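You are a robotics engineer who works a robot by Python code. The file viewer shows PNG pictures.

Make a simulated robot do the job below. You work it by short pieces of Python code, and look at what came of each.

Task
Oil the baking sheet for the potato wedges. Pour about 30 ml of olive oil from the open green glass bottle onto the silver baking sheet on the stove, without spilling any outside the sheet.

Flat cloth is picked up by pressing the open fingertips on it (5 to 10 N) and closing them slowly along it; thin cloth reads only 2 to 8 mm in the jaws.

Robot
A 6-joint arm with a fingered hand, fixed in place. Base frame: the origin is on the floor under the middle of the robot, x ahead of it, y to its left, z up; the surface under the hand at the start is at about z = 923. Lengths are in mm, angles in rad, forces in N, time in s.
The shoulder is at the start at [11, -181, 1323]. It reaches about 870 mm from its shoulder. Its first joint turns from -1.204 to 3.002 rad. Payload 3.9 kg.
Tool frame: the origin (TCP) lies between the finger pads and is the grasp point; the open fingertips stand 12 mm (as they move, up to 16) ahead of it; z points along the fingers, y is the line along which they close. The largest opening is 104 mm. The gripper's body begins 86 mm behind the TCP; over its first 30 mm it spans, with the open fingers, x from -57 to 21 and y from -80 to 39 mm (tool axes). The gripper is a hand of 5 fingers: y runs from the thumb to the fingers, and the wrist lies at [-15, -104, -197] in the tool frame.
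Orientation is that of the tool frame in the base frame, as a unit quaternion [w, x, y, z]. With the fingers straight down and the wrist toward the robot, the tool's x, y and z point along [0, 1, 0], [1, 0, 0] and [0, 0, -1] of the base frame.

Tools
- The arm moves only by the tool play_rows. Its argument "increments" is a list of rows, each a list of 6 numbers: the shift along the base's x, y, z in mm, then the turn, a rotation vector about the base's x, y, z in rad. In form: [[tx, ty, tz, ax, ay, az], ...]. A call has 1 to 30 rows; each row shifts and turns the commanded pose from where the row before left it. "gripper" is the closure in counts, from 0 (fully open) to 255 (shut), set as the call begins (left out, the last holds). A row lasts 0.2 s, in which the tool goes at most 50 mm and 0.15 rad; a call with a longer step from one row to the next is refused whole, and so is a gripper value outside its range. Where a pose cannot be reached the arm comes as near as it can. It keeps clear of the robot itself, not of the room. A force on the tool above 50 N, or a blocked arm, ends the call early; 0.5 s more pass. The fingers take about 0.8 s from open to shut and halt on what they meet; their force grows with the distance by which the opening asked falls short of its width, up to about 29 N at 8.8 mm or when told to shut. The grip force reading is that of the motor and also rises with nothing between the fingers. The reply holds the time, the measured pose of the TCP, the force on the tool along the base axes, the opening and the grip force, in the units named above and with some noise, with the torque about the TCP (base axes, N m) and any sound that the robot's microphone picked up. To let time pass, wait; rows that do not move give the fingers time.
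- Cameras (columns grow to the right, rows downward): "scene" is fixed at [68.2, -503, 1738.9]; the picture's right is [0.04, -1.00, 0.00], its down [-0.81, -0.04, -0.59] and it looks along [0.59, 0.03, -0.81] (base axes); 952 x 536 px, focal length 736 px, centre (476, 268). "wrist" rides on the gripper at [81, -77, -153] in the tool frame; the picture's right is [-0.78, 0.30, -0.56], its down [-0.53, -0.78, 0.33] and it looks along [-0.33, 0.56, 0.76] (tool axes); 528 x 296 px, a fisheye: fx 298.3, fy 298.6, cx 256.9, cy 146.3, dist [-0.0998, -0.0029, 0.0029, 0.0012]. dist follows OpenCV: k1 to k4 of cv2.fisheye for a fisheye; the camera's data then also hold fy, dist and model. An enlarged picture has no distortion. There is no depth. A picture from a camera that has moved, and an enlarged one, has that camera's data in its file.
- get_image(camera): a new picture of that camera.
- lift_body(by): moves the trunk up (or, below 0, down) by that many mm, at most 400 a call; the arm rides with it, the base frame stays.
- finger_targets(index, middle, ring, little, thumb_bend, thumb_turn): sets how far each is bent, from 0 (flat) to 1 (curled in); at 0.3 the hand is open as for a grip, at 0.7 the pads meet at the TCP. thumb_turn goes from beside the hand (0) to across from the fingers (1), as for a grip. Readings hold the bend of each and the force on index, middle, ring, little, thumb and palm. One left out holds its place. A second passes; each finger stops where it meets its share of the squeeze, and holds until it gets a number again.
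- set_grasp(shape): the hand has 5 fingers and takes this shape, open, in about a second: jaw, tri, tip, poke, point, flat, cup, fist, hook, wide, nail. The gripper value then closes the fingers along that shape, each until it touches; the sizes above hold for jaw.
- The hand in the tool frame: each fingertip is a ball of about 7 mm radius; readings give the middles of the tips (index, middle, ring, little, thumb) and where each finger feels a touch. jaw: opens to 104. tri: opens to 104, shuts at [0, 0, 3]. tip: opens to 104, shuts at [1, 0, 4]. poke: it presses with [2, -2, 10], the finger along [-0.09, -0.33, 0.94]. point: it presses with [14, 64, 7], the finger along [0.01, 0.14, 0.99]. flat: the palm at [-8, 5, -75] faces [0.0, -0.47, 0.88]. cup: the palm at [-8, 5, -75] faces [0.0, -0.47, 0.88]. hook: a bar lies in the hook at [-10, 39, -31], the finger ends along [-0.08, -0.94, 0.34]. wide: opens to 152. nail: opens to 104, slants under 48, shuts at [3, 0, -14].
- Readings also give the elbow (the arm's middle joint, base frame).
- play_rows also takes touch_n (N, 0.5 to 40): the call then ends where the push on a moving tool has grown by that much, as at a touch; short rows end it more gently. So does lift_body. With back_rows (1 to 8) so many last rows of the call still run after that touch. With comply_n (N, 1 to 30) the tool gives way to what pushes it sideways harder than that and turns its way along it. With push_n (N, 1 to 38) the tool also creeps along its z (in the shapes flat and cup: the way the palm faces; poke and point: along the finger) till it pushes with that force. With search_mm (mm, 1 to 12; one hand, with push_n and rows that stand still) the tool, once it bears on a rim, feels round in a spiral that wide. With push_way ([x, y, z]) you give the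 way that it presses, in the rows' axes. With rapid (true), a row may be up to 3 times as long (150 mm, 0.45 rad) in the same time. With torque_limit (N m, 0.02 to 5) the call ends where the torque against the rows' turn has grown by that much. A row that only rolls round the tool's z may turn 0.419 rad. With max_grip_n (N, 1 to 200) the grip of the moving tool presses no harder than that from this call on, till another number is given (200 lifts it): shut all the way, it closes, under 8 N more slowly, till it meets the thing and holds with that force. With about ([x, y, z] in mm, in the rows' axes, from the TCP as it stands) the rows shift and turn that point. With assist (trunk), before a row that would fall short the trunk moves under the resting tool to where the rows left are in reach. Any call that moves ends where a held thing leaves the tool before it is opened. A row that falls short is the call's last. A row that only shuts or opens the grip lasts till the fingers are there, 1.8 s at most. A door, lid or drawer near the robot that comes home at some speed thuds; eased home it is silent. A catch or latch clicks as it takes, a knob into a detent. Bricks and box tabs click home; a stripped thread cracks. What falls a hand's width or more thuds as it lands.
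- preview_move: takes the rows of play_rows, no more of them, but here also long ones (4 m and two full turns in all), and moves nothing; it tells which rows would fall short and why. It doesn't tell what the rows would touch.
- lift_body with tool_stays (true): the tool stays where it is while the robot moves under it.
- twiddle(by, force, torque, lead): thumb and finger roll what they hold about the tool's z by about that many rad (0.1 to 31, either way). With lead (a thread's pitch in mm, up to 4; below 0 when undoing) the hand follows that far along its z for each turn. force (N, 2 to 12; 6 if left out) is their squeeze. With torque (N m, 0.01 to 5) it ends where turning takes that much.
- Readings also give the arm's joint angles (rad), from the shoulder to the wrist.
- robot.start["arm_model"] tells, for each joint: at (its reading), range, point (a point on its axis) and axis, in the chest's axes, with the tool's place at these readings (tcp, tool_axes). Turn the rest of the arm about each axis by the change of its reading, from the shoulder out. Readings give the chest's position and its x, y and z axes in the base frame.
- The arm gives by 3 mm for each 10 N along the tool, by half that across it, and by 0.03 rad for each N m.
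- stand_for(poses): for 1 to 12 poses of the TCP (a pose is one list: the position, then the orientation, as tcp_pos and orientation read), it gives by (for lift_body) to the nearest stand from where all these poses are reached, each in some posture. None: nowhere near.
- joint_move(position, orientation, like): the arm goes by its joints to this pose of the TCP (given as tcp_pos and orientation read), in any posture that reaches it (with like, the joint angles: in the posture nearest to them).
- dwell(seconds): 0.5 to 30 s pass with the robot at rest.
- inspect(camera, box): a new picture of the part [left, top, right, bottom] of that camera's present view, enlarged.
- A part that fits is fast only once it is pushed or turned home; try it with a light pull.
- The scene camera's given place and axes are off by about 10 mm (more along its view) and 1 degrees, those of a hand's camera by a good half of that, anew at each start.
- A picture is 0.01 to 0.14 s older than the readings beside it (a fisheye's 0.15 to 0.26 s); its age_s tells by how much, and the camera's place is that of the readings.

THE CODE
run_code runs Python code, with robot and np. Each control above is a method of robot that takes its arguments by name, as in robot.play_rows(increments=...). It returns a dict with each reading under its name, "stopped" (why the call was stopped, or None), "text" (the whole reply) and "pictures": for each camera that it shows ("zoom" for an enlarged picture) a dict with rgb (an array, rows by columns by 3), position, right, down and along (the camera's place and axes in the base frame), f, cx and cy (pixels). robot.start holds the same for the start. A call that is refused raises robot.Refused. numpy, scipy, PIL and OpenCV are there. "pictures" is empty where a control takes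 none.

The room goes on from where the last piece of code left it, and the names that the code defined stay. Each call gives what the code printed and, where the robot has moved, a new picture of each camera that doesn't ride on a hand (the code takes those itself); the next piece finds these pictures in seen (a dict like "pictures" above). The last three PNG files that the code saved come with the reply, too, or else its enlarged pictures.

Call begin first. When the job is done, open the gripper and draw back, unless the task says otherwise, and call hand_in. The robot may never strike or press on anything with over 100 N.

Request:
begin()

```text
The code runs in /workdir/runs/start0.
time_s: 0.0
tcp_pos: [339.1, -282.0, 1219.8]
orientation: [0.0, 0.707, 0.707, 0.0]
ft_force: [-0.2, -0.1, 0.1]
ft_torque: [0.01, 0.04, -0.01]
grip_width: 103.6
grasp_force: 0.1
shape: jaw
bend: [0.3, 0.3, 0.3, 0.3, 0.3, 0.97]
finger forces: [0.0, 0.0, 0.0, 0.0, 0.0, 0.1]
fingertips: [[6.4, 57.9, 3.5], [-11.0, 59.0, 3.4], [-27.8, 58.8, 0.0], [-43.1, 56.9, -19.2], [-0.4, -58.4, 2.0]]
joint angles: [0.312, 1.801, 0.0, 2.267, -1.623, 1.169, -2.398]
elbow: [16.4, -502.8, 1403.6]
trunk travel left (down, up): [-425.0, 32.0]
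chest position: [-30.3, -4.7, 1320.7]
chest axes: [[1.0, 0.0, -0.0033], [0.0, 1.0, 0.0036], [0.0033, -0.0036, 1.0]]
at 0 s; pictures: scene
```

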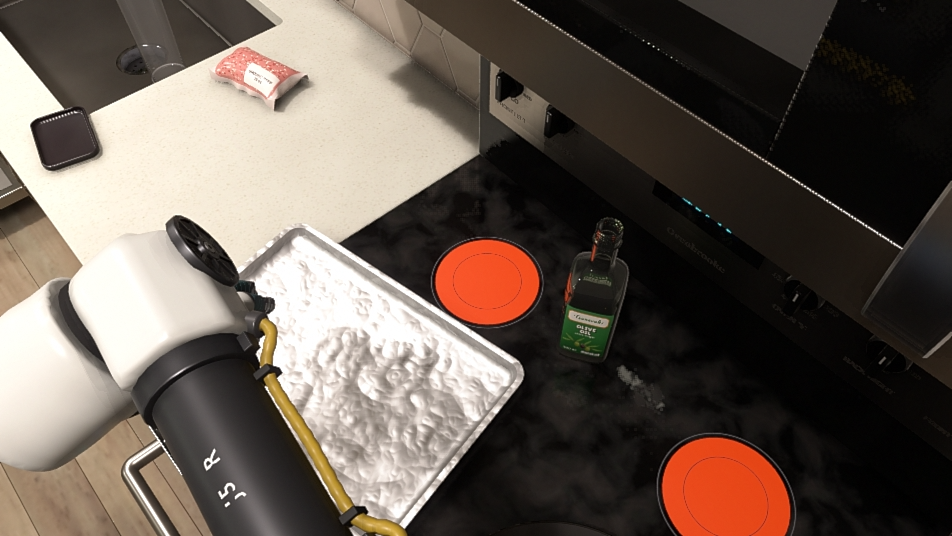

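```python
import numpy as np
from PIL import Image
print({k:v for k,v in robot.start.items() if k not in ('pictures','text')})
print(robot.start['pictures'].keys())
for k,p in robot.start['pictures'].items():
    print(k,{a:b for a,b in p.items() if a!='rgb'})
r=robot.get_image(camera='wrist')
p=r['pictures']['wrist']
print({a:b for a,b in p.items() if a!='rgb'})
Image.fromarray(p['rgb']).resize((1056,592)).save('w0.png')
r=robot.inspect(camera='scene',box=[520,200,680,380])
p=r['pictures']['zoom']
print({a:b for a,b in p.items() if a!='rgb'},p['rgb'].shape)
Image.fromarray(p['rgb']).save('z0.png')
```

```text
{'stopped': None, 'time_s': 0.0, 'tcp_pos': [339.1, -282.0, 1219.8], 'orientation': [0.0, 0.707, 0.707, 0.0], 'ft_force': [-0.2, -0.1, 0.1], 'ft_torque': [0.01, 0.04, -0.01], 'grip_width': 103.6, 'grasp_force': 0.1, 'shape': 'jaw', 'bend': [0.3, 0.3, 0.3, 0.3, 0.3, 0.97], 'finger forces': [0.0, 0.0, 0.0, 0.0, 0.0, 0.1], 'fingertips': [[6.4, 57.9, 3.5], [-11.0, 59.0, 3.4], [-27.8, 58.8, 0.0], [-43.1, 56.9, -19.2], [-0.4, -58.4, 2.0]], 'joint angles': [0.312, 1.801, 0.0, 2.267, -1.623, 1.169, -2.398], 'elbow': [16.4, -502.8, 1403.6], 'trunk travel left (down, up)': [-425.0, 32.0], 'chest position': [-30.3, -4.7, 1320.7], 'chest axes': [[1.0, 0.0, -0.0033], [0.0, 1.0, 0.0036], [0.0033, -0.0036, 1.0]], 'arm_model': {'at': [0.31294, 1.80118, 0.0, 2.26631, -1.62263, 1.16937, -2.39721], 'range': [[-1.15192, 2.96706], [-0.40143, 2.56563], [0.0, 0.0], [0.03491, 2.51327], [-2.86234, 2.86234], [-2.00713, 2.00713], [-3.00197, 3.00197]], 'point': [[40.2, -106.8, 1.5], [40.2, -176.5, 1.7], [33.3, -273.1, 23.6], [45.4, -498.4, 84.0], [137.2, -460.1, 104.1], [263.7, -286.2, 98.1], [297.0, -286.5, 54.3]], 'axis': [[0.0, -1.0, 0.0036], [-0.9515, -0.0011, -0.3078], [0.0, 0.0, 0.0],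 [-0.2996, 0.2317, 0.9255], [0.7754, 0.6243, 0.0948], [-0.5395, 0.7331, -0.4141], [0.6049, -0.0046, -0.7963]], 'slides': [False, False, False, False, False, False, False], 'tcp': [368.9, -272.4, -98.8], 'tool_axes': [[-0.0001, 1.0, -0.0058], [1.0, 0.0001, 0.0039], [0.0039, -0.0058, -1.0]]}}
dict_keys(['scene', 'wrist'])
scene {'position': array([  68.2, -503. , 1738.9]), 'right': array([ 0.0438, -0.999 ,  0.    ]), 'down': array([-0.8082, -0.0355, -0.5879]), 'along': array([ 0.5873,  0.0258, -0.809 ]), 'f': 736.3, 'cx': 476.0, 'cy': 268.0, 'age_s': 0.06}
wrist {'position': array([ 261.6, -199.3, 1371.7]), 'right': array([ 0.2979, -0.7759,  0.5561]), 'down': array([-0.7755, -0.5363, -0.3329]), 'along': array([ 0.5566, -0.332 , -0.7616]), 'f': 298.3, 'cx': 256.9, 'cy': 146.3, 'fy': 298.6, 'dist': array([-0.0998, -0.0029,  0.0029,  0.0012]), 'model': 'fisheye', 'age_s': 0.169}
{'position': array([ 261.6, -199.3, 1371.7]), 'right': array([ 0.2979, -0.7759,  0.5561]), 'down': array([-0.7755, -0.5363, -0.3329]), 'along': array([ 0.5566, -0.332 , -0.7616]), 'f': 298.3, 'cx': 256.9, 'cy': 146.3, 'fy': 298.6, 'dist': array([-0.0998, -0.0029,  0.0029,  0.0012]), 'model': 'fisheye', 'age_s': 0.169}
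{'position': array([  68.2, -503. , 1738.9]), 'right': array([ 0.0438, -0.999 ,  0.    ]), 'down': array([-0.8082, -0.0355, -0.5879]), 'along': array([ 0.5873,  0.0258, -0.809 ]), 'f': 2192.6, 'cx': 106.8, 'cy': 202.5, 'age_s': 0.06} (536, 952, 3)
at 0 s; pictures: w0.png, z0.png
```

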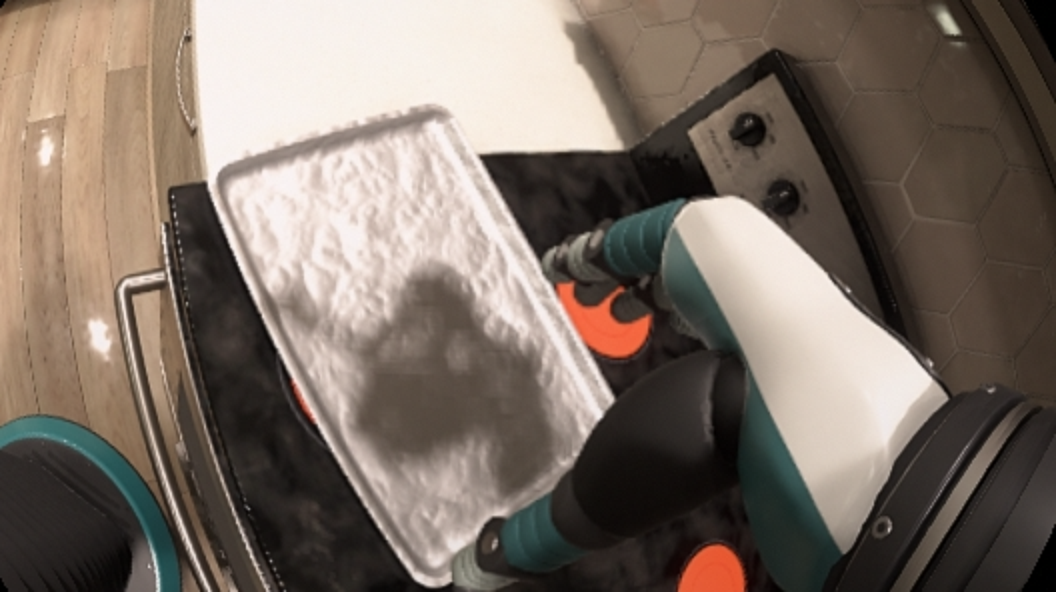

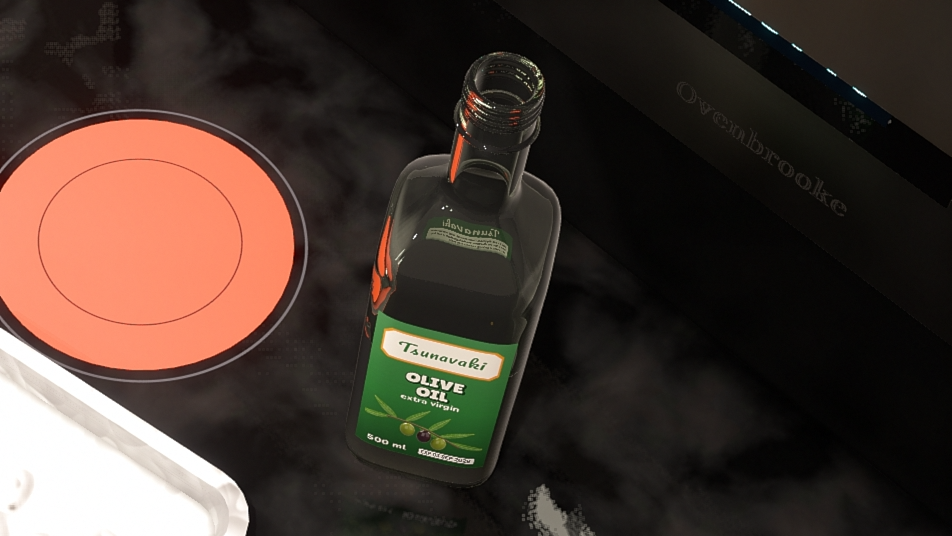

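```python
import cv2
from scipy.spatial.transform import Rotation as Rot
np.set_printoptions(precision=3,suppress=True,linewidth=160)
def ray(p,u,v):
    if p.get('model')=='fisheye':
        K=np.array([[p['f'],0,p['cx']],[0,p['fy'],p['cy']],[0,0,1]])
        xy=cv2.fisheye.undistortPoints(np.array([[[u,v]]],float),K,np.array(p['dist']))[0,0]
        x,y=xy
    else:
        x=(u-p['cx'])/p['f']; y=(v-p['cy'])/p.get('fy',p['f'])
    d=np.array(p['along'])+x*np.array(p['right'])+y*np.array(p['down'])
    return np.array(p['position'],float),d/np.linalg.norm(d)
def onz(p,u,v,z):
    o,d=ray(p,u,v); return o+d*(z-o[2])/d[2]
def proj(p,P):
    P=np.atleast_2d(np.array(P,float))-np.array(p['position'])
    c=np.stack([P@np.array(p['right']),P@np.array(p['down']),P@np.array(p['along'])],1)
    if p.get('model')=='fisheye':
        r=np.hypot(c[:,0],c[:,1]); th=np.arctan2(r,c[:,2]); k=p['dist']
        td=th*(1+k[0]*th**2+k[1]*th**4+k[2]*th**6+k[3]*th**8)
        return np.stack([p['cx']+p['f']*td*c[:,0]/r,p['cy']+p['fy']*td*c[:,1]/r],1)
    return np.stack([p['cx']+p['f']*c[:,0]/c[:,2],p['cy']+p.get('fy',p['f'])*c[:,1]/c[:,2]],1)
def tri(rs):
    A=np.zeros((3,3));b=np.zeros(3)
    for o,d in rs:
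        M=np.eye(3)-np.outer(d,d);A+=M;b+=M@o
    X=np.linalg.solve(A,b)
    return X,[np.linalg.norm(np.cross(X-o,d)) for o,d in rs]
S0=robot.start['pictures']['scene'];W0=robot.start['pictures']['wrist'];Z0=p
for n,uv in dict(c1=(300,224),c2=(525,370),c3=(405,530)).items(): print(n,onz(S0,*uv,945))
for n,uv in dict(c1=(445/2,100/2),c4=(208/2,170/2),c3=(430/2,592/2)).items(): print(n,onz(W0,*uv,945))
print('tri c1',tri([ray(S0,299,224),ray(W0,440/2,103/2)]))
print('stove back corner',tri([ray(S0,481,154),ray(W0,632/2,150/2)]))
print('knob1',tri([ray(S0,505,86),ray(W0,745/2,130/2)]))
print('knob2',tri([ray(S0,555,122),ray(W0,780/2,198/2)]))
for uv in [(352,462),(480,488),(505,440)]: print('bottle base',onz(Z0,*uv,920))
for z in [1120,1140,1160,1180,1200]:print('mouth',onz(Z0,505,82,z))
print('burner',onz(S0,487,281,920),onz(S0,726,497,920))
print('stove edge',onz(S0,481,154,920),onz(S0,340,242,920))
print(onz(W0,632/2,150/2,920),onz(W0,170/2,187/2,920),onz(W0,260/2,590/2,920))
```

```text
c1 [ 709.509 -229.381  945.   ]
c2 [ 494.602 -543.656  945.   ]
c3 [ 298.599 -417.622  945.   ]
c1 [ 728.924 -232.19   945.   ]
c4 [499.098 -90.456 945.   ]
c3 [ 288.307 -410.133  945.   ]
tri c1 (array([ 703.875, -229.946,  956.507]), [np.float64(3.1947369829850705), np.float64(3.1947369829851744)])
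stove back corner (array([ 867.952, -472.539,  942.709]), [np.float64(7.350602490582121), np.float64(7.35060249058199)])
knob1 (array([ 815.184, -505.666, 1114.843]), [np.float64(3.8656823506565154), np.float64(3.8656823506564644)])
knob2 (array([ 751.935, -567.664, 1117.03 ]), [np.float64(6.061981703546404), np.float64(6.061981703546841)])
bottle base [ 531.017 -586.999  920.   ]
bottle base [ 520.875 -640.657  920.   ]
bottle base [ 544.623 -652.647  920.   ]
mouth [ 577.917 -625.457 1120.   ]
mouth [ 561.446 -621.5   1140.   ]
mouth [ 544.974 -617.543 1160.   ]
mouth [ 528.502 -613.586 1180.   ]
mouth [ 512.03  -609.628 1200.   ]
burner [ 641.549 -492.757  920.   ] [ 357.84  -770.866  920.   ]
stove edge [ 881.116 -475.042  920.   ] [ 699.588 -283.194  920.   ]
[ 912.162 -486.902  920.   ] [477.72  -64.914 920.   ] [ 230.708 -289.557  920.   ]
at 0 s; pictures: none, as the robot has not moved
```

```python
from scipy.optimize import least_squares
AM=robot.start['arm_model']
at=np.array(AM['at']);rng=np.array(AM['range']);PT=np.array(AM['point']);AX=np.array(AM['axis'])
T0=np.array(AM['tcp']);R0=np.array(AM['tool_axes']).T
print(R0)
idx=[0,1,3,4,5,6]
def q2R(q): return Rot.from_quat([q[1],q[2],q[3],q[0]]).as_matrix()
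def R2q(R):
    q=Rot.from_matrix(R).as_quat(); return [float(q[3]),float(q[0]),float(q[1]),float(q[2])]
CH=[np.array(robot.start['chest position']),np.array(robot.start['chest axes']).T]
def fk(q,ch=None,pts=False):
    ch=ch or CH
    R=np.eye(3);t=np.zeros(3);P=[]
    for i in idx:
        P.append(ch[0]+ch[1]@(R@PT[i]+t))
        a=AX[i]/np.linalg.norm(AX[i])
        Ri=Rot.from_rotvec(a*(q[i]-at[i])).as_matrix()
        t=R@(PT[i]-Ri@PT[i])+t;R=R@Ri
    p=ch[0]+ch[1]@(R@T0+t);Rt=ch[1]@R@R0
    return (p,Rt,np.array(P)) if pts else (p,Rt)
print(fk(robot.start['joint angles'],pts=True))
def ik(p,R,q0,ch=None):
    def f(x):
        q=np.zeros(7);q[idx]=x
        pp,RR=fk(q,ch)
        return np.r_[pp-p,200*Rot.from_matrix(RR@R.T).as_rotvec()]
    x0=np.clip(np.array(q0)[idx],rng[idx,0]+1e-3,rng[idx,1]-1e-3)
    s=least_squares(f,x0,bounds=(rng[idx,0],rng[idx,1]),max_nfev=60)
    q=np.zeros(7);q[idx]=s.x
    return q,np.linalg.norm(s.fun)
def side(yaw,pitch=0):
    z=np.array([np.cos(yaw)*np.cos(pitch),np.sin(yaw)*np.cos(pitch),-np.sin(pitch)])
    y=np.array([np.sin(yaw),-np.cos(yaw),0]);x=np.cross(y,z)
    return np.stack([x,y,z],1)
q0=np.array(robot.start['joint angles'])
import time
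t=time.time()
rs=np.random.RandomState(0)
for yaw in [-10,-40,-55,-100]:
    R=side(np.radians(yaw));sols=[]
    for k in range(10):
        s=q0 if k==0 else rs.uniform(rng[:,0],rng[:,1])
        q,e=ik(np.array([550,-618,1030]),R,s)
        if e<1 and not any(np.abs(q-x).max()<0.05 for x in sols): sols.append(q)
    for q in sols: print(yaw,q,fk(q,pts=True)[2][2],fk(q,pts=True)[2][4])
print(time.time()-t)
```

```text
[[-0.     1.     0.004]
 [ 1.     0.    -0.006]
 [-0.006  0.004 -1.   ]]
(array([ 338.105, -276.579, 1219.303]), array([[-0.002,  1.   ,  0.   ],
       [ 1.   ,  0.002, -0.003],
       [-0.003,  0.   , -1.   ]]), array([[   9.905, -111.505, 1321.683],
       [   9.906, -181.206, 1321.632],
       [  15.471, -503.416, 1402.696],
       [ 107.333, -465.124, 1422.528],
       [ 233.693, -291.121, 1416.572],
       [ 266.822, -291.241, 1372.641]]))
-10 [ 0.2    0.659  0.     0.967 -1.42  -0.526 -2.551] [  90.366 -383.886 1070.897] [ 373.898 -480.909 1015.07 ]
-10 [ 0.163  0.786  0.     1.358  2.355  0.67  -0.013] [  76.604 -415.491 1095.616] [ 373.899 -480.908 1014.971]
-40 [ 0.507  0.417  0.     0.714 -1.367 -1.045 -2.801] [ 182.103 -315.239 1071.015] [ 466.023 -411.228 1015.072]
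-40 [ 0.457  0.506  0.     1.166  2.066  1.153 -0.103] [ 163.712 -341.634 1074.587] [ 466.042 -411.224 1014.973]
-55 [ 0.854  0.344  0.     0.154 -1.497 -1.261 -2.591] [ 263.79  -292.849 1138.57 ] [ 522.412 -396.54  1015.071]
-55 [0.726 0.39  0.    0.786 1.855 1.333 0.023] [ 234.839 -307.123 1111.918] [ 522.414 -396.54  1014.971]
1.8085553646087646
at 0 s; pictures: none, as the robot has not moved
```

```python
r=robot.inspect(camera='scene',box=[380,380,760,536])
im=r['pictures']['zoom']['rgb']
Image.fromarray((255*(im/255.)**0.5).astype(np.uint8)).save('a.png')
Image.fromarray((255*(S0['rgb']/255.)**0.5).astype(np.uint8)).save('b.png')
Image.fromarray((255*(Z0['rgb']/255.)**0.5).astype(np.uint8)).save('c.png')
```

```text
at 0 s; pictures: a.png, b.png, c.png
```

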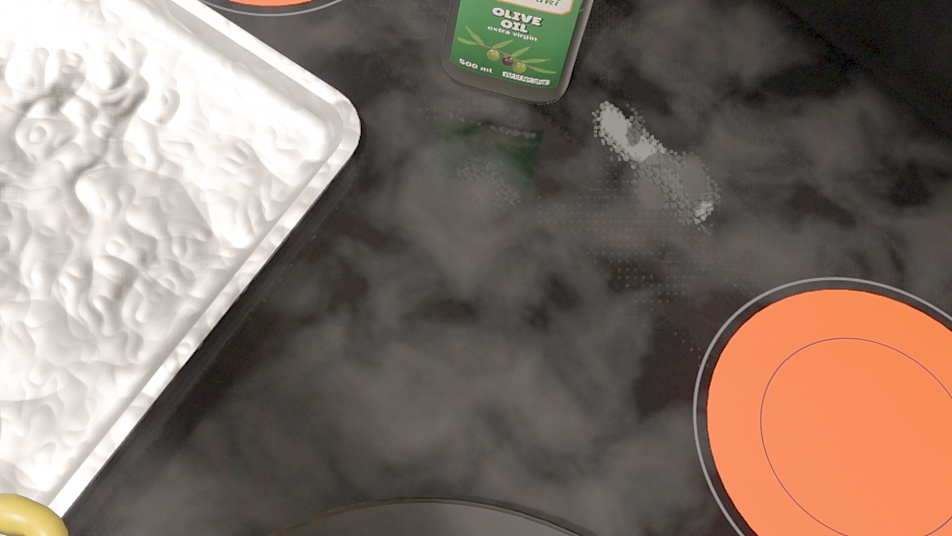

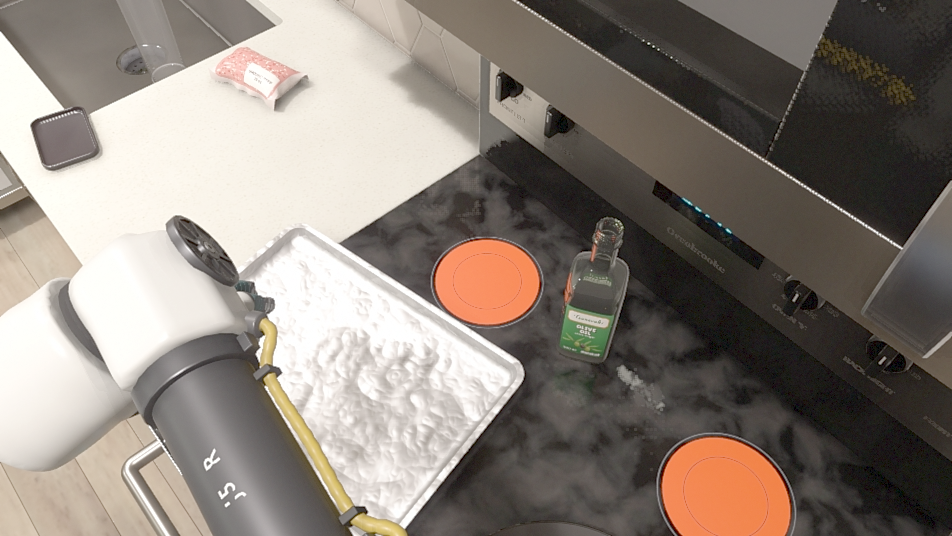

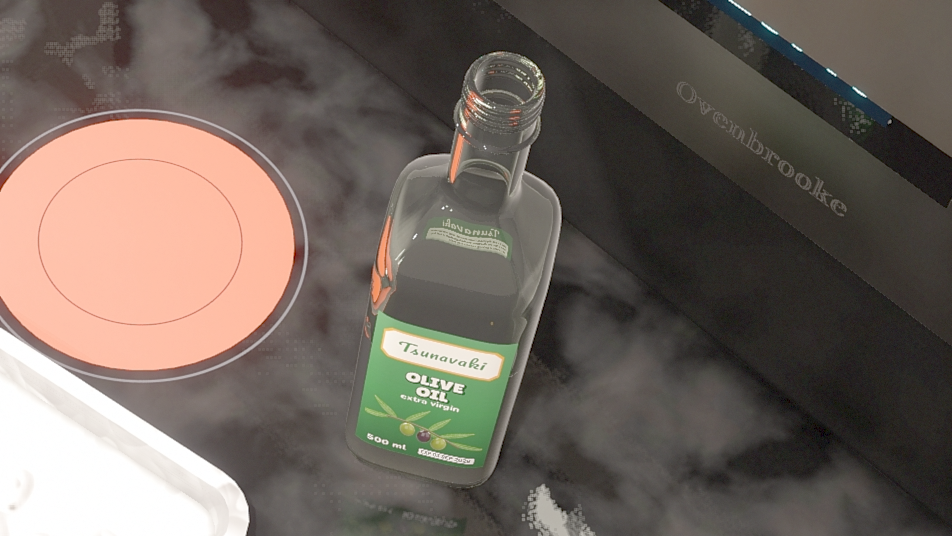

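```python
STATE={'r':robot.start}
def cur():
    r=STATE['r'];return np.array(r['tcp_pos']),q2R(r['orientation']),np.array(r['joint angles'])
def upd(r):
    if 'tcp_pos' in r: STATE['r']=r
    if 'chest position' in r: CH[0]=np.array(r['chest position']);CH[1]=np.array(r['chest axes']).T
    return r
def brief(r,keys=('stopped','time_s','tcp_pos','orientation','ft_force','ft_torque','grip_width','grasp_force','joint angles','elbow')):
    print({k:r.get(k) for k in keys})
def rows_to(p,R,step=25,rot=0.08,frm=None):
    p0,Rc=frm if frm else cur()[:2]
    dp=np.array(p,float)-p0;rv=Rot.from_matrix(R@Rc.T).as_rotvec()
    n=int(max(1,np.ceil(np.linalg.norm(dp)/step),np.ceil(np.linalg.norm(rv)/rot)))
    return [list(map(float,np.r_[dp/n,rv/n]))]*n
def trace(rows,q=None,p=None,R=None,every=1):
    p_,R_,q_=cur()
    p=p_ if p is None else np.array(p,float);R=R_ if R is None else R;q=q_ if q is None else q
    for i,rw in enumerate(rows):
        p=p+np.array(rw[:3]);R=Rot.from_rotvec(rw[3:]).as_matrix()@R
        q,e=ik(p,R,q)
        if i%every==0 or i==len(rows)-1:
            P=fk(q,pts=True)[2]
            print(i,q[idx],round(e,1),'elb',P[2].round(),'wr',P[4].round())
    return q,p,R
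def Rz(d): return Rot.from_euler('z',d,degrees=True).as_matrix()
p,R,q=cur()
rows=rows_to([330,-400,1230],Rz(-60)@R)
trace(rows,every=3)
print(robot.preview_move(increments=rows)['text'])
```

```text
0 [ 0.415  1.633  2.257 -1.708  1.386 -2.37 ] 1.3 elb [  29. -512. 1353.] wr [ 234. -296. 1418.]
3 [ 0.427  1.66   2.256 -1.768  1.483 -2.18 ] 1.9 elb [  25. -511. 1361.] wr [ 234. -297. 1421.]
6 [ 0.429  1.678  2.242 -1.819  1.583 -2.009] 0.6 elb [  22. -510. 1366.] wr [ 237. -301. 1422.]
9 [ 0.316  1.87   2.204 -1.779  1.506 -1.795] 0.0 elb [   8. -497. 1424.] wr [ 246. -306. 1424.]
12 [ 0.234  1.978  2.149 -1.752  1.512 -1.617] 0.0 elb [   9. -485. 1456.] wr [ 259. -314. 1426.]
13 [ 0.209  2.004  2.126 -1.742  1.522 -1.564] 0.0 elb [  11. -482. 1464.] wr [ 265. -317. 1427.]
every row is in reach
fingertips at the last pose, as now bent (base frame): [[365.0, -443.0, 1228.0], [351.0, -452.0, 1227.0], [336.0, -461.0, 1231.0], [322.0, -467.0, 1250.0], [302.0, -345.0, 1229.0]]
at 0 s; pictures: scene
```

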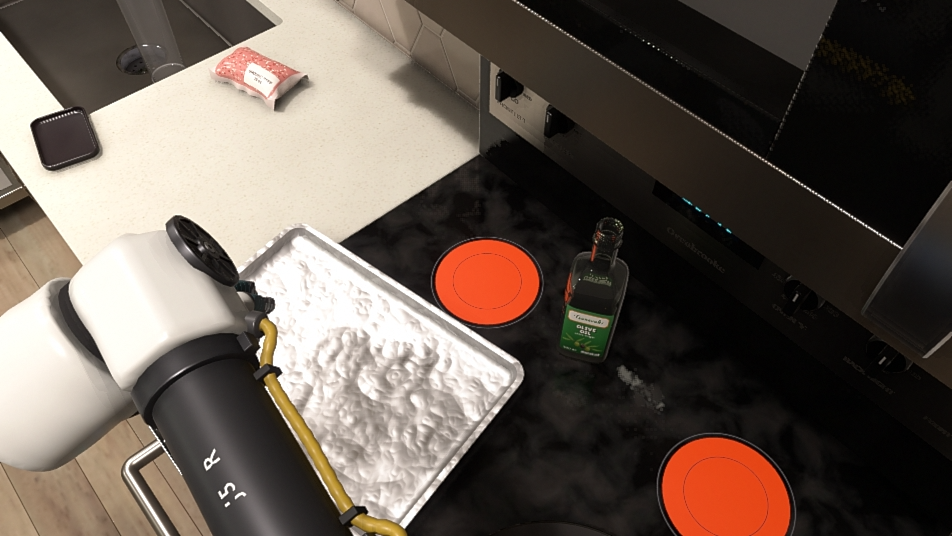

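```python
def play(rows,**kw):
    r=None
    for i in range(0,len(rows),30):
        r=upd(robot.play_rows(increments=rows[i:i+30],**kw))
        if r['stopped']: print('STOP',r['stopped']);break
    return r
def wshot(name,g=0.7,s=2):
    p=robot.get_image(camera='wrist')['pictures']['wrist']
    Image.fromarray((255*(p['rgb']/255.)**g).astype(np.uint8)).resize((528*s,296*s),Image.BICUBIC).save(name)
    return p
def zshot(cam,box,name,g=0.7):
    p=robot.inspect(camera=cam,box=[int(b) for b in box])['pictures']['zoom']
    Image.fromarray((255*(p['rgb']/255.)**g).astype(np.uint8)).save(name)
    return p
p,R,q=cur()
rows=rows_to([345,-400,1215],Rz(-60)@R)
trace(rows,every=3)
r=play(rows);brief(r)
W1=wshot('w1.png')
```

```text
0 [ 0.409  1.634  2.256 -1.711  1.38  -2.37 ] 1.1 elb [  29. -511. 1353.] wr [ 235. -296. 1417.]
3 [ 0.404  1.664  2.251 -1.779  1.459 -2.177] 0.8 elb [  25. -511. 1362.] wr [ 237. -298. 1416.]
6 [ 0.301  1.839  2.228 -1.774  1.39  -1.954] 0.0 elb [  13. -500. 1414.] wr [ 244. -302. 1415.]
9 [ 0.202  1.979  2.184 -1.759  1.362 -1.746] 0.0 elb [  13. -485. 1456.] wr [ 257. -306. 1414.]
12 [ 0.113  2.074  2.122 -1.735  1.375 -1.566] 0.0 elb [  22. -471. 1484.] wr [ 273. -314. 1413.]
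13 [ 0.084  2.099  2.097 -1.724  1.385 -1.512] 0.0 elb [  26. -467. 1490.] wr [ 280. -317. 1412.]
{'stopped': None, 'time_s': 4.0, 'tcp_pos': [344.9, -395.6, 1215.7], 'orientation': [0.0, 0.967, 0.256, 0.001], 'ft_force': [0.0, -0.3, 0.4], 'ft_torque': [-0.03, -0.01, 0.0], 'grip_width': 103.6, 'grasp_force': 0.0, 'joint angles': [0.058, 2.169, 0.0, 2.11, -1.686, 1.335, -1.471], 'elbow': [33.9, -455.8, 1509.1]}
at 4 s; pictures: scene, w1.png
```

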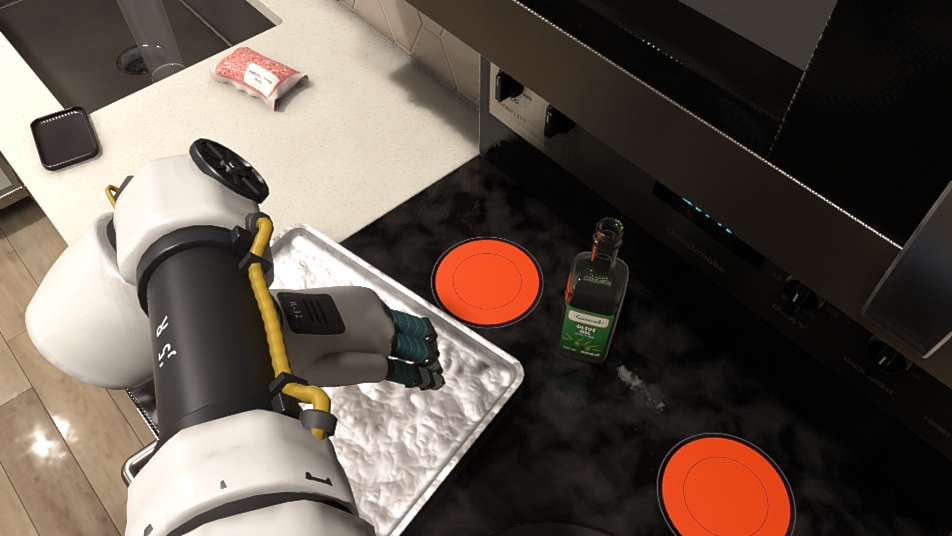

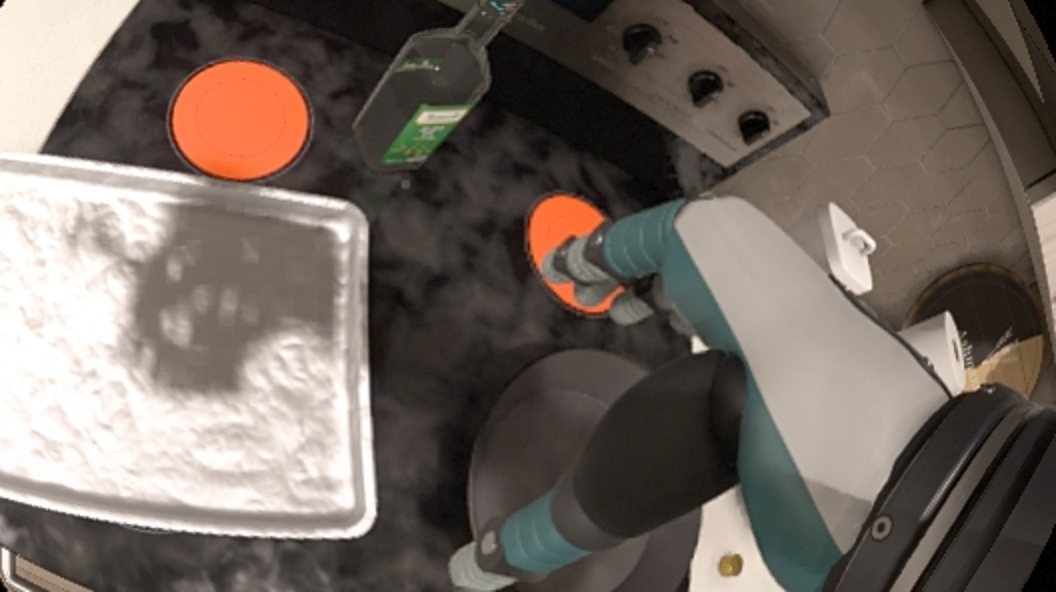

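```python
for z in (945,970,1000):
    print(z,[onz(W1,u/2,v/2,z).round() for u,v in [(470,480),(490,410),(530,367),(580,350),(640,365),(700,520),(480,550)]], onz(S0,550,521,z).round())
print('sheet c2',tri([ray(S0,523,369),ray(W1,363/2,205/2)]))
print('burner',tri([ray(S0,487,280),ray(W1,241/2,118/2)]))
print('knob3',tri([ray(S0,797,298),ray(W1,640/2,43/2)]))
print('knob4',tri([ray(S0,884,356),ray(W1,703/2,87/2)]))
print('label tl',tri([ray(Z0,380,312),ray(W1,420/2,104/2)]))
print('label tr',tri([ray(Z0,517,345),ray(W1,471/2,105/2)]))
print('label bl',tri([ray(Z0,357,438),ray(W1,382/2,163/2)]))
print('label br',tri([ray(Z0,484,468),ray(W1,425/2,160/2)]))
print('sheet',[onz(W1,u/2,v/2,945).round() for u,v in [(363,205),(372,530)]])
Z1=zshot('wrist',[160,0,290,100],'z1.png')
print({a:b for a,b in Z1.items() if a!='rgb'})
```

```text
945 [array([ 262., -501.,  945.]), array([ 298., -555.,  945.]), array([ 306., -616.,  945.]), array([ 289., -679.,  945.]), array([ 234., -742.,  945.]), array([  44., -702.,  945.]), array([ 210., -471.,  945.])] [ 315. -571.  945.]
970 [array([ 269., -489.,  970.]), array([ 302., -539.,  970.]), array([ 310., -596.,  970.]), array([ 294., -656.,  970.]), array([ 242., -715.,  970.]), array([  64., -677.,  970.]), array([ 219., -460.,  970.])] [ 307. -569.  970.]
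1000 [array([ 277., -473., 1000.]), array([ 308., -520., 1000.]), array([ 315., -573., 1000.]), array([ 300., -628., 1000.]), array([ 252., -683., 1000.]), array([  88., -648., 1000.]), array([ 231., -447., 1000.])] [ 298. -566. 1000.]
sheet c2 (array([ 494.572, -542.536,  958.095]), [np.float64(5.394466757594605), np.float64(5.394466757594805)])
burner (array([ 632.83 , -492.808,  934.123]), [np.float64(0.38297927116379643), np.float64(0.38297927116367403)])
knob3 (array([ 510.171, -816.716, 1108.093]), [np.float64(6.345029259028118), np.float64(6.345029259028057)])
knob4 (array([ 445.644, -888.388, 1107.092]), [np.float64(6.466124235111628), np.float64(6.466124235111883)])
label tl (array([ 534.786, -587.934, 1035.883]), [np.float64(2.859075614046979), np.float64(2.859075614046923)])
label tr (array([ 523.187, -639.802, 1032.843]), [np.float64(2.1272893368199033), np.float64(2.127289336819869)])
label bl (array([ 528.016, -587.128,  952.181]), [np.float64(3.4526811944072855), np.float64(3.452681194407344)])
label br (array([ 520.338, -639.858,  942.749]), [np.float64(2.3705723929482816), np.float64(2.370572392948155)])
sheet [array([ 504., -554.,  945.]), array([ 279., -407.,  945.])]
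{'position': array([ 377.2, -287.5, 1367.4]), 'right': array([-0.529, -0.643,  0.554]), 'down': array([-0.849,  0.41 , -0.335]), 'along': array([-0.012, -0.647, -0.762]), 'f': 1031.3, 'cx': 398.8, 'cy': 645.8, 'age_s': 0.166}
at 4 s; pictures: z1.png
```

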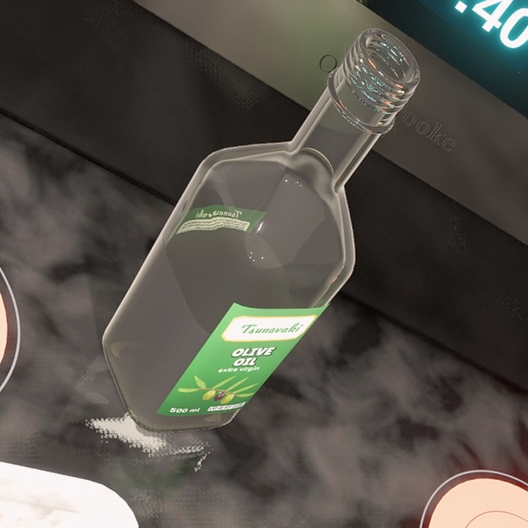

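```python
print('mouth',tri([ray(Z0,505,80),ray(Z1,390,57)]))
print('label tl',tri([ray(Z0,380,312),ray(Z1,232,303)]))
print('label tr',tri([ray(Z0,517,345),ray(Z1,326,305)]))
print('label bl',tri([ray(Z0,357,438),ray(Z1,157,414)]))
print('label br',tri([ray(Z0,484,468),ray(Z1,238,410)]))
def rot(axis,deg): return Rot.from_rotvec(np.radians(deg)*np.array(axis,float)).as_matrix()
def hd(d): return np.array([np.cos(np.radians(d)),np.sin(np.radians(d)),0])
def show(q,e,tag=''):
    P=fk(q,pts=True)[2];print(tag,q[idx],round(e,1),'elb',P[2].round(),'j5',P[3].round(),'wr',P[4].round(),'j7',P[5].round())
for pitch in (15,):
  for name,qs in (('A',[0.2,0.659,0,0.967,-1.42,-0.526,-2.551]),('B',[0.163,0.786,0,1.358,2.355,0.67,-0.013])):
    print(pitch,name)
    R=side(np.radians(-10),np.radians(pitch));q=np.array(qs)
    G=np.array([560,-618,1035.])
    for tag,p in (('grasp',G),('pre',G-110*hd(-10)),('prehigh',G-110*hd(-10)+[0,0,80]),('grasp',G),('lift',G+[0,0,60]),('mid',[510,-510,1095]),('over',[450,-400,1095])):
        q,e=ik(np.array(p,float),R,q);show(q,e,tag)
    for a in range(15,106,15):
        q,e=ik(np.array([450,-400,1095-a*0.6]),rot(hd(-34),-a)@R,q);show(q,e,a)
```

```text
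mouth (array([ 557.474, -620.151, 1147.892]), [np.float64(1.2573412620627522), np.float64(1.2573412620625788)])
label tl (array([ 532.542, -587.521, 1038.581]), [np.float64(2.4641718547479727), np.float64(2.46417185474798)])
label tr (array([ 521.392, -639.24 , 1036.15 ]), [np.float64(2.4041456114803976), np.float64(2.404145611480188)])
label bl (array([ 529.527, -587.354,  948.653]), [np.float64(2.975723370985722), np.float64(2.9757233709856292)])
label br (array([ 521.356, -640.165,  940.608]), [np.float64(2.198815735301644), np.float64(2.198815735301555)])
15 A
grasp [ 0.225  0.657  1.018 -1.097 -0.474 -3.002] 22.5 elb [  97. -383. 1073.] j5 [ 175. -429. 1028.] wr [ 381. -489. 1043.] j7 [ 419. -529. 1036.]
pre [-0.341  0.939  1.579 -0.688 -0.806 -3.002] 5.9 elb [ -28. -448. 1128.] j5 [  58. -471. 1079.] wr [ 273. -466. 1068.] j7 [ 310. -506. 1058.]
prehigh [-0.566  1.363  1.793 -0.388 -1.074 -2.826] 7.5 elb [  -2. -505. 1248.] j5 [  83. -512. 1192.] wr [ 286. -457. 1146.] j7 [ 321. -498. 1135.]
grasp [-1.152  2.106  1.463 -0.06  -0.876 -2.099] 38.6 elb [ 177. -465. 1363.] j5 [ 233. -500. 1286.] wr [ 373. -484. 1123.] j7 [ 409. -522. 1105.]
lift [-1.149  2.143  1.439 -0.048 -0.967 -2.069] 0.0 elb [ 186. -459. 1367.] j5 [ 244. -494. 1292.] wr [ 387. -481. 1132.] j7 [ 423. -521. 1120.]
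mid [-1.051  2.119  1.888 -0.02  -1.361 -2.176] 0.0 elb [ 175. -463. 1381.] j5 [ 224. -461. 1292.] wr [ 337. -373. 1132.] j7 [ 373. -413. 1120.]
over [-1.117  2.306  2.26   0.119 -1.765 -2.02 ] 0.0 elb [ 223. -426. 1392.] j5 [ 240. -398. 1296.] wr [ 277. -263. 1132.] j7 [ 313. -303. 1120.]
15 [-1.152  2.386  2.247  0.211 -1.831 -2.191] 3.1 elb [ 242. -408. 1392.] j5 [ 256. -382. 1294.] wr [ 282. -257. 1122.] j7 [ 317. -299. 1113.]
30 [-1.152  2.431  2.245  0.275 -1.864 -2.412] 14.0 elb [ 252. -397. 1396.] j5 [ 264. -372. 1298.] wr [ 288. -252. 1121.] j7 [ 322. -295. 1115.]
45 [-1.152  2.464  2.239  0.309 -1.89  -2.646] 26.1 elb [ 258. -388. 1399.] j5 [ 270. -365. 1300.] wr [ 293. -249. 1121.] j7 [ 327. -292. 1117.]
60 [-1.152  2.479  2.229  0.305 -1.909 -2.899] 39.0 elb [ 261. -384. 1400.] j5 [ 273. -362. 1301.] wr [ 296. -247. 1121.] j7 [ 330. -291. 1119.]
75 [-1.152  2.566  2.241  0.419 -1.927 -3.002] 56.0 elb [ 276. -361. 1406.] j5 [ 286. -341. 1307.] wr [ 302. -235. 1121.] j7 [ 335. -279. 1120.]
90 [-1.152  2.566  2.278  0.457 -1.976 -3.002] 94.1 elb [ 276. -361. 1406.] j5 [ 283. -339. 1308.] wr [ 294. -231. 1122.] j7 [ 325. -276. 1122.]
105 [-1.152  2.566  2.307  0.498 -2.007 -3.002] 140.0 elb [ 276. -361. 1406.] j5 [ 280. -337. 1308.] wr [ 287. -229. 1122.] j7 [ 317. -275. 1122.]
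15 B
grasp [ 0.207  0.887  1.378  2.842  0.742 -0.519] 0.0 elb [  82. -437. 1123.] j5 [ 175. -474. 1112.] wr [ 387. -481. 1072.] j7 [ 423. -521. 1060.]
pre [-0.333  1.274  1.784  2.862  1.018  0.03 ] 0.4 elb [   6. -497. 1221.] j5 [ 101. -505. 1185.] wr [ 278. -462. 1071.] j7 [ 314. -502. 1060.]
prehigh [-0.433  1.514  1.877  2.862  1.16   0.252] 28.0 elb [  29. -511. 1292.] j5 [ 121. -510. 1249.] wr [ 280. -461. 1113.] j7 [ 317. -501. 1108.]
grasp [ 0.207  0.887  1.378  2.842  0.742 -0.519] 0.0 elb [  82. -437. 1123.] j5 [ 175. -474. 1112.] wr [ 387. -481. 1072.] j7 [ 423. -521. 1060.]
lift [ 0.218  0.951  1.485  2.862  0.849 -0.521] 13.4 elb [  80. -450. 1140.] j5 [ 177. -481. 1139.] wr [ 391. -475. 1115.] j7 [ 426. -516. 1107.]
mid [-0.002  0.988  1.939  2.862  1.213 -0.442] 6.1 elb [  39. -457. 1139.] j5 [ 140. -451. 1143.] wr [ 338. -370. 1124.] j7 [ 374. -410. 1114.]
over [-0.129  0.823  2.319  2.721  1.492 -0.558] 0.0 elb [  10. -423. 1095.] j5 [ 105. -391. 1113.] wr [ 277. -263. 1132.] j7 [ 313. -303. 1120.]
15 [-0.134  0.714  2.308  2.562  1.457 -0.854] 0.0 elb [   5. -398. 1070.] j5 [ 101. -369. 1090.] wr [ 282. -256. 1117.] j7 [ 316. -298. 1109.]
30 [-0.145  0.612  2.287  2.404  1.384 -1.123] 0.0 elb [  -0. -371. 1050.] j5 [  96. -347. 1069.] wr [ 286. -250. 1100.] j7 [ 320. -293. 1097.]
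45 [-0.158  0.522  2.259  2.254  1.288 -1.361] 0.0 elb [  -7. -346. 1034.] j5 [  91. -327. 1052.] wr [ 289. -246. 1082.] j7 [ 322. -289. 1083.]
60 [-0.173  0.447  2.223  2.115  1.179 -1.569] 0.0 elb [ -13. -324. 1023.] j5 [  86. -309. 1037.] wr [ 290. -244. 1063.] j7 [ 324. -287. 1069.]
75 [-0.188  0.39   2.183  1.985  1.069 -1.752] 0.0 elb [ -19. -307. 1016.] j5 [  81. -295. 1026.] wr [ 290. -244. 1044.] j7 [ 325. -285. 1053.]
90 [-0.203  0.348  2.141  1.866  0.964 -1.918] 0.0 elb [ -24. -294. 1011.] j5 [  76. -284. 1016.] wr [ 288. -247. 1025.] j7 [ 325. -285. 1038.]
105 [-0.218  0.322  2.098  1.757  0.867 -2.075] 0.0 elb [ -30. -286. 1009.] j5 [  72. -278. 1009.] wr [ 285. -251. 1007.] j7 [ 324. -287. 1022.]
at 4 s; pictures: none, as the robot has not moved
```

```python
nn=np.array([0.68,-0.733,0]);tt=np.array([0.733,0.68,0])
def nz(p,u,v):
    o,d=ray(p,u,v);return np.array([o@nn,o[2]]),np.array([d@nn,d[2]])/np.hypot(d@nn,d[2])
for p_,uv in ((S0,(405,0)),(S0,(600,140)),(S0,(855,318)),(W0,(925/2,0)),(W0,(1056/2,225/2)),(W1,(923/2,3/2)),(W1,(1030/2,225/2)),(W1,(985/2,110/2))):
    o,d=nz(p_,*uv);print(o.round(),d,[ (o+d*(n-o[0])/d[0]).round() for n in (550,600,650,700)])
ch2=[CH[0]+[0,0,30],CH[1]]
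def show(q,e,tag='',ch=None):
    P=fk(q,ch,pts=True)[2];print(tag,q[idx],round(e,1),'elb',P[2].round(),'j5',P[3].round(),'wr',P[4].round(),'j7',P[5].round())
for pitch in (5,10):
    print(pitch)
    R=side(np.radians(-11),np.radians(pitch));q=np.array([0.163,0.786,0,1.358,2.355,0.67,-0.013])
    G=np.array([560,-620,1035.])
    for tag,p in (('grasp',G),('pre',G-100*hd(-11)),('prehigh',G-100*hd(-11)+[0,0,60]),('grasp',G),('lift',G+[0,0,60]),('mid',[510,-510,1095]),('over',[450,-400,1095])):
        q,e=ik(np.array(p,float),R,q,ch2);show(q,e,tag,ch2)
    for a in range(30,106,30):
        q,e=ik(np.array([450,-400,1095-a*0.5]),rot(hd(-34),-a)@R,q,ch2);show(q,e,a,ch2)
```

```text
[ 415. 1739.] [ 0.641 -0.767] [array([ 550., 1578.]), array([ 600., 1518.]), array([ 650., 1458.]), array([ 700., 1398.])]
[ 415. 1739.] [ 0.647 -0.762] [array([ 550., 1580.]), array([ 600., 1521.]), array([ 650., 1462.]), array([ 700., 1403.])]
[ 415. 1739.] [ 0.656 -0.755] [array([ 550., 1584.]), array([ 600., 1526.]), array([ 650., 1468.]), array([ 700., 1411.])]
[ 324. 1372.] [0.998 0.06 ] [array([ 550., 1385.]), array([ 600., 1388.]), array([ 650., 1391.]), array([ 700., 1394.])]
[ 324. 1372.] [0.994 0.107] [array([ 550., 1396.]), array([ 600., 1401.]), array([ 650., 1407.]), array([ 700., 1412.])]
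[ 467. 1367.] [0.998 0.064] [array([ 550., 1373.]), array([ 600., 1376.]), array([ 650., 1379.]), array([ 700., 1382.])]
[ 467. 1367.] [0.994 0.107] [array([ 550., 1376.]), array([ 600., 1382.]), array([ 650., 1387.]), array([ 700., 1393.])]
[ 467. 1367.] [0.997 0.083] [array([ 550., 1374.]), array([ 600., 1378.]), array([ 650., 1383.]), array([ 700., 1387.])]
5
grasp [ 0.222  0.75   1.272  2.411  0.64  -0.141] 0.0 elb [  92. -406. 1122.] j5 [ 183. -445. 1099.] wr [ 386. -480. 1037.] j7 [ 422. -521. 1033.]
pre [-0.209  0.976  1.658  2.494  0.91   0.1  ] 0.0 elb [   0. -455. 1164.] j5 [  95. -472. 1132.] wr [ 288. -461. 1037.] j7 [ 324. -502. 1033.]
prehigh [-0.282  1.207  1.789  2.69   1.045  0.142] 0.0 elb [   6. -490. 1230.] j5 [ 102. -498. 1199.] wr [ 288. -461. 1097.] j7 [ 324. -502. 1093.]
grasp [ 0.222  0.75   1.272  2.411  0.64  -0.141] 0.0 elb [  92. -406. 1122.] j5 [ 183. -445. 1099.] wr [ 386. -480. 1037.] j7 [ 422. -521. 1033.]
lift [ 0.194  0.873  1.42   2.634  0.741 -0.268] 0.0 elb [  80. -434. 1149.] j5 [ 175. -468. 1138.] wr [ 386. -480. 1097.] j7 [ 422. -521. 1093.]
mid [-0.045  0.844  1.875  2.588  1.087 -0.263] 0.0 elb [  29. -428. 1131.] j5 [ 131. -428. 1126.] wr [ 336. -370. 1097.] j7 [ 372. -411. 1093.]
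over [-0.211  0.608  2.228  2.388  1.261 -0.421] 0.0 elb [ -19. -370. 1080.] j5 [  81. -350. 1088.] wr [ 276. -260. 1097.] j7 [ 312. -301. 1093.]
30 [-0.236  0.524  2.19   2.172  1.151 -0.861] 0.0 elb [ -29. -346. 1066.] j5 [  71. -330. 1070.] wr [ 275. -261. 1073.] j7 [ 312. -302. 1076.]
60 [-0.259  0.468  2.147  1.986  1.013 -1.266] 0.0 elb [ -38. -330. 1059.] j5 [  63. -318. 1058.] wr [ 272. -266. 1050.] j7 [ 310. -304. 1059.]
90 [-0.281  0.442  2.106  1.852  0.867 -1.666] 0.0 elb [ -45. -322. 1056.] j5 [  56. -312. 1049.] wr [ 267. -273. 1031.] j7 [ 308. -306. 1045.]
10
grasp [ 0.218  0.789  1.294  2.586  0.667 -0.314] 0.0 elb [  89. -416. 1130.] j5 [ 181. -455. 1111.] wr [ 387. -480. 1054.] j7 [ 423. -521. 1047.]
pre [-0.221  1.038  1.68   2.639  0.929  0.001] 0.0 elb [   2. -466. 1181.] j5 [  97. -482. 1150.] wr [ 289. -461. 1054.] j7 [ 325. -502. 1047.]
prehigh [-0.297  1.282  1.8    2.826  1.054  0.078] 0.0 elb [  11. -498. 1253.] j5 [ 107. -505. 1221.] wr [ 289. -461. 1114.] j7 [ 325. -502. 1107.]
grasp [ 0.218  0.789  1.294  2.586  0.667 -0.314] 0.0 elb [  89. -416. 1130.] j5 [ 181. -455. 1111.] wr [ 387. -480. 1054.] j7 [ 423. -521. 1047.]
lift [ 0.201  0.908  1.43   2.781  0.773 -0.413] 0.0 elb [  79. -442. 1158.] j5 [ 175. -476. 1150.] wr [ 387. -480. 1114.] j7 [ 423. -521. 1107.]
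mid [-0.033  0.891  1.889  2.712  1.131 -0.355] 0.0 elb [  32. -438. 1143.] j5 [ 134. -436. 1140.] wr [ 337. -370. 1114.] j7 [ 373. -411. 1107.]
over [-0.19   0.664  2.251  2.507  1.339 -0.498] 0.0 elb [ -11. -385. 1090.] j5 [  88. -361. 1102.] wr [ 277. -260. 1114.] j7 [ 313. -301. 1107.]
30 [-0.205  0.526  2.211  2.247  1.227 -0.98 ] 0.0 elb [ -20. -347. 1066.] j5 [  80. -330. 1075.] wr [ 281. -254. 1087.] j7 [ 316. -296. 1087.]
60 [-0.224  0.425  2.155  2.008  1.063 -1.388] 0.0 elb [ -29. -317. 1051.] j5 [  72. -305. 1055.] wr [ 281. -254. 1058.] j7 [ 317. -295. 1066.]
90 [-0.244  0.367  2.092  1.809  0.893 -1.752] 0.0 elb [ -37. -300. 1045.] j5 [  64. -291. 1041.] wr [ 277. -260. 1031.] j7 [ 316. -296. 1044.]
at 4 s; pictures: none, as the robot has not moved
```

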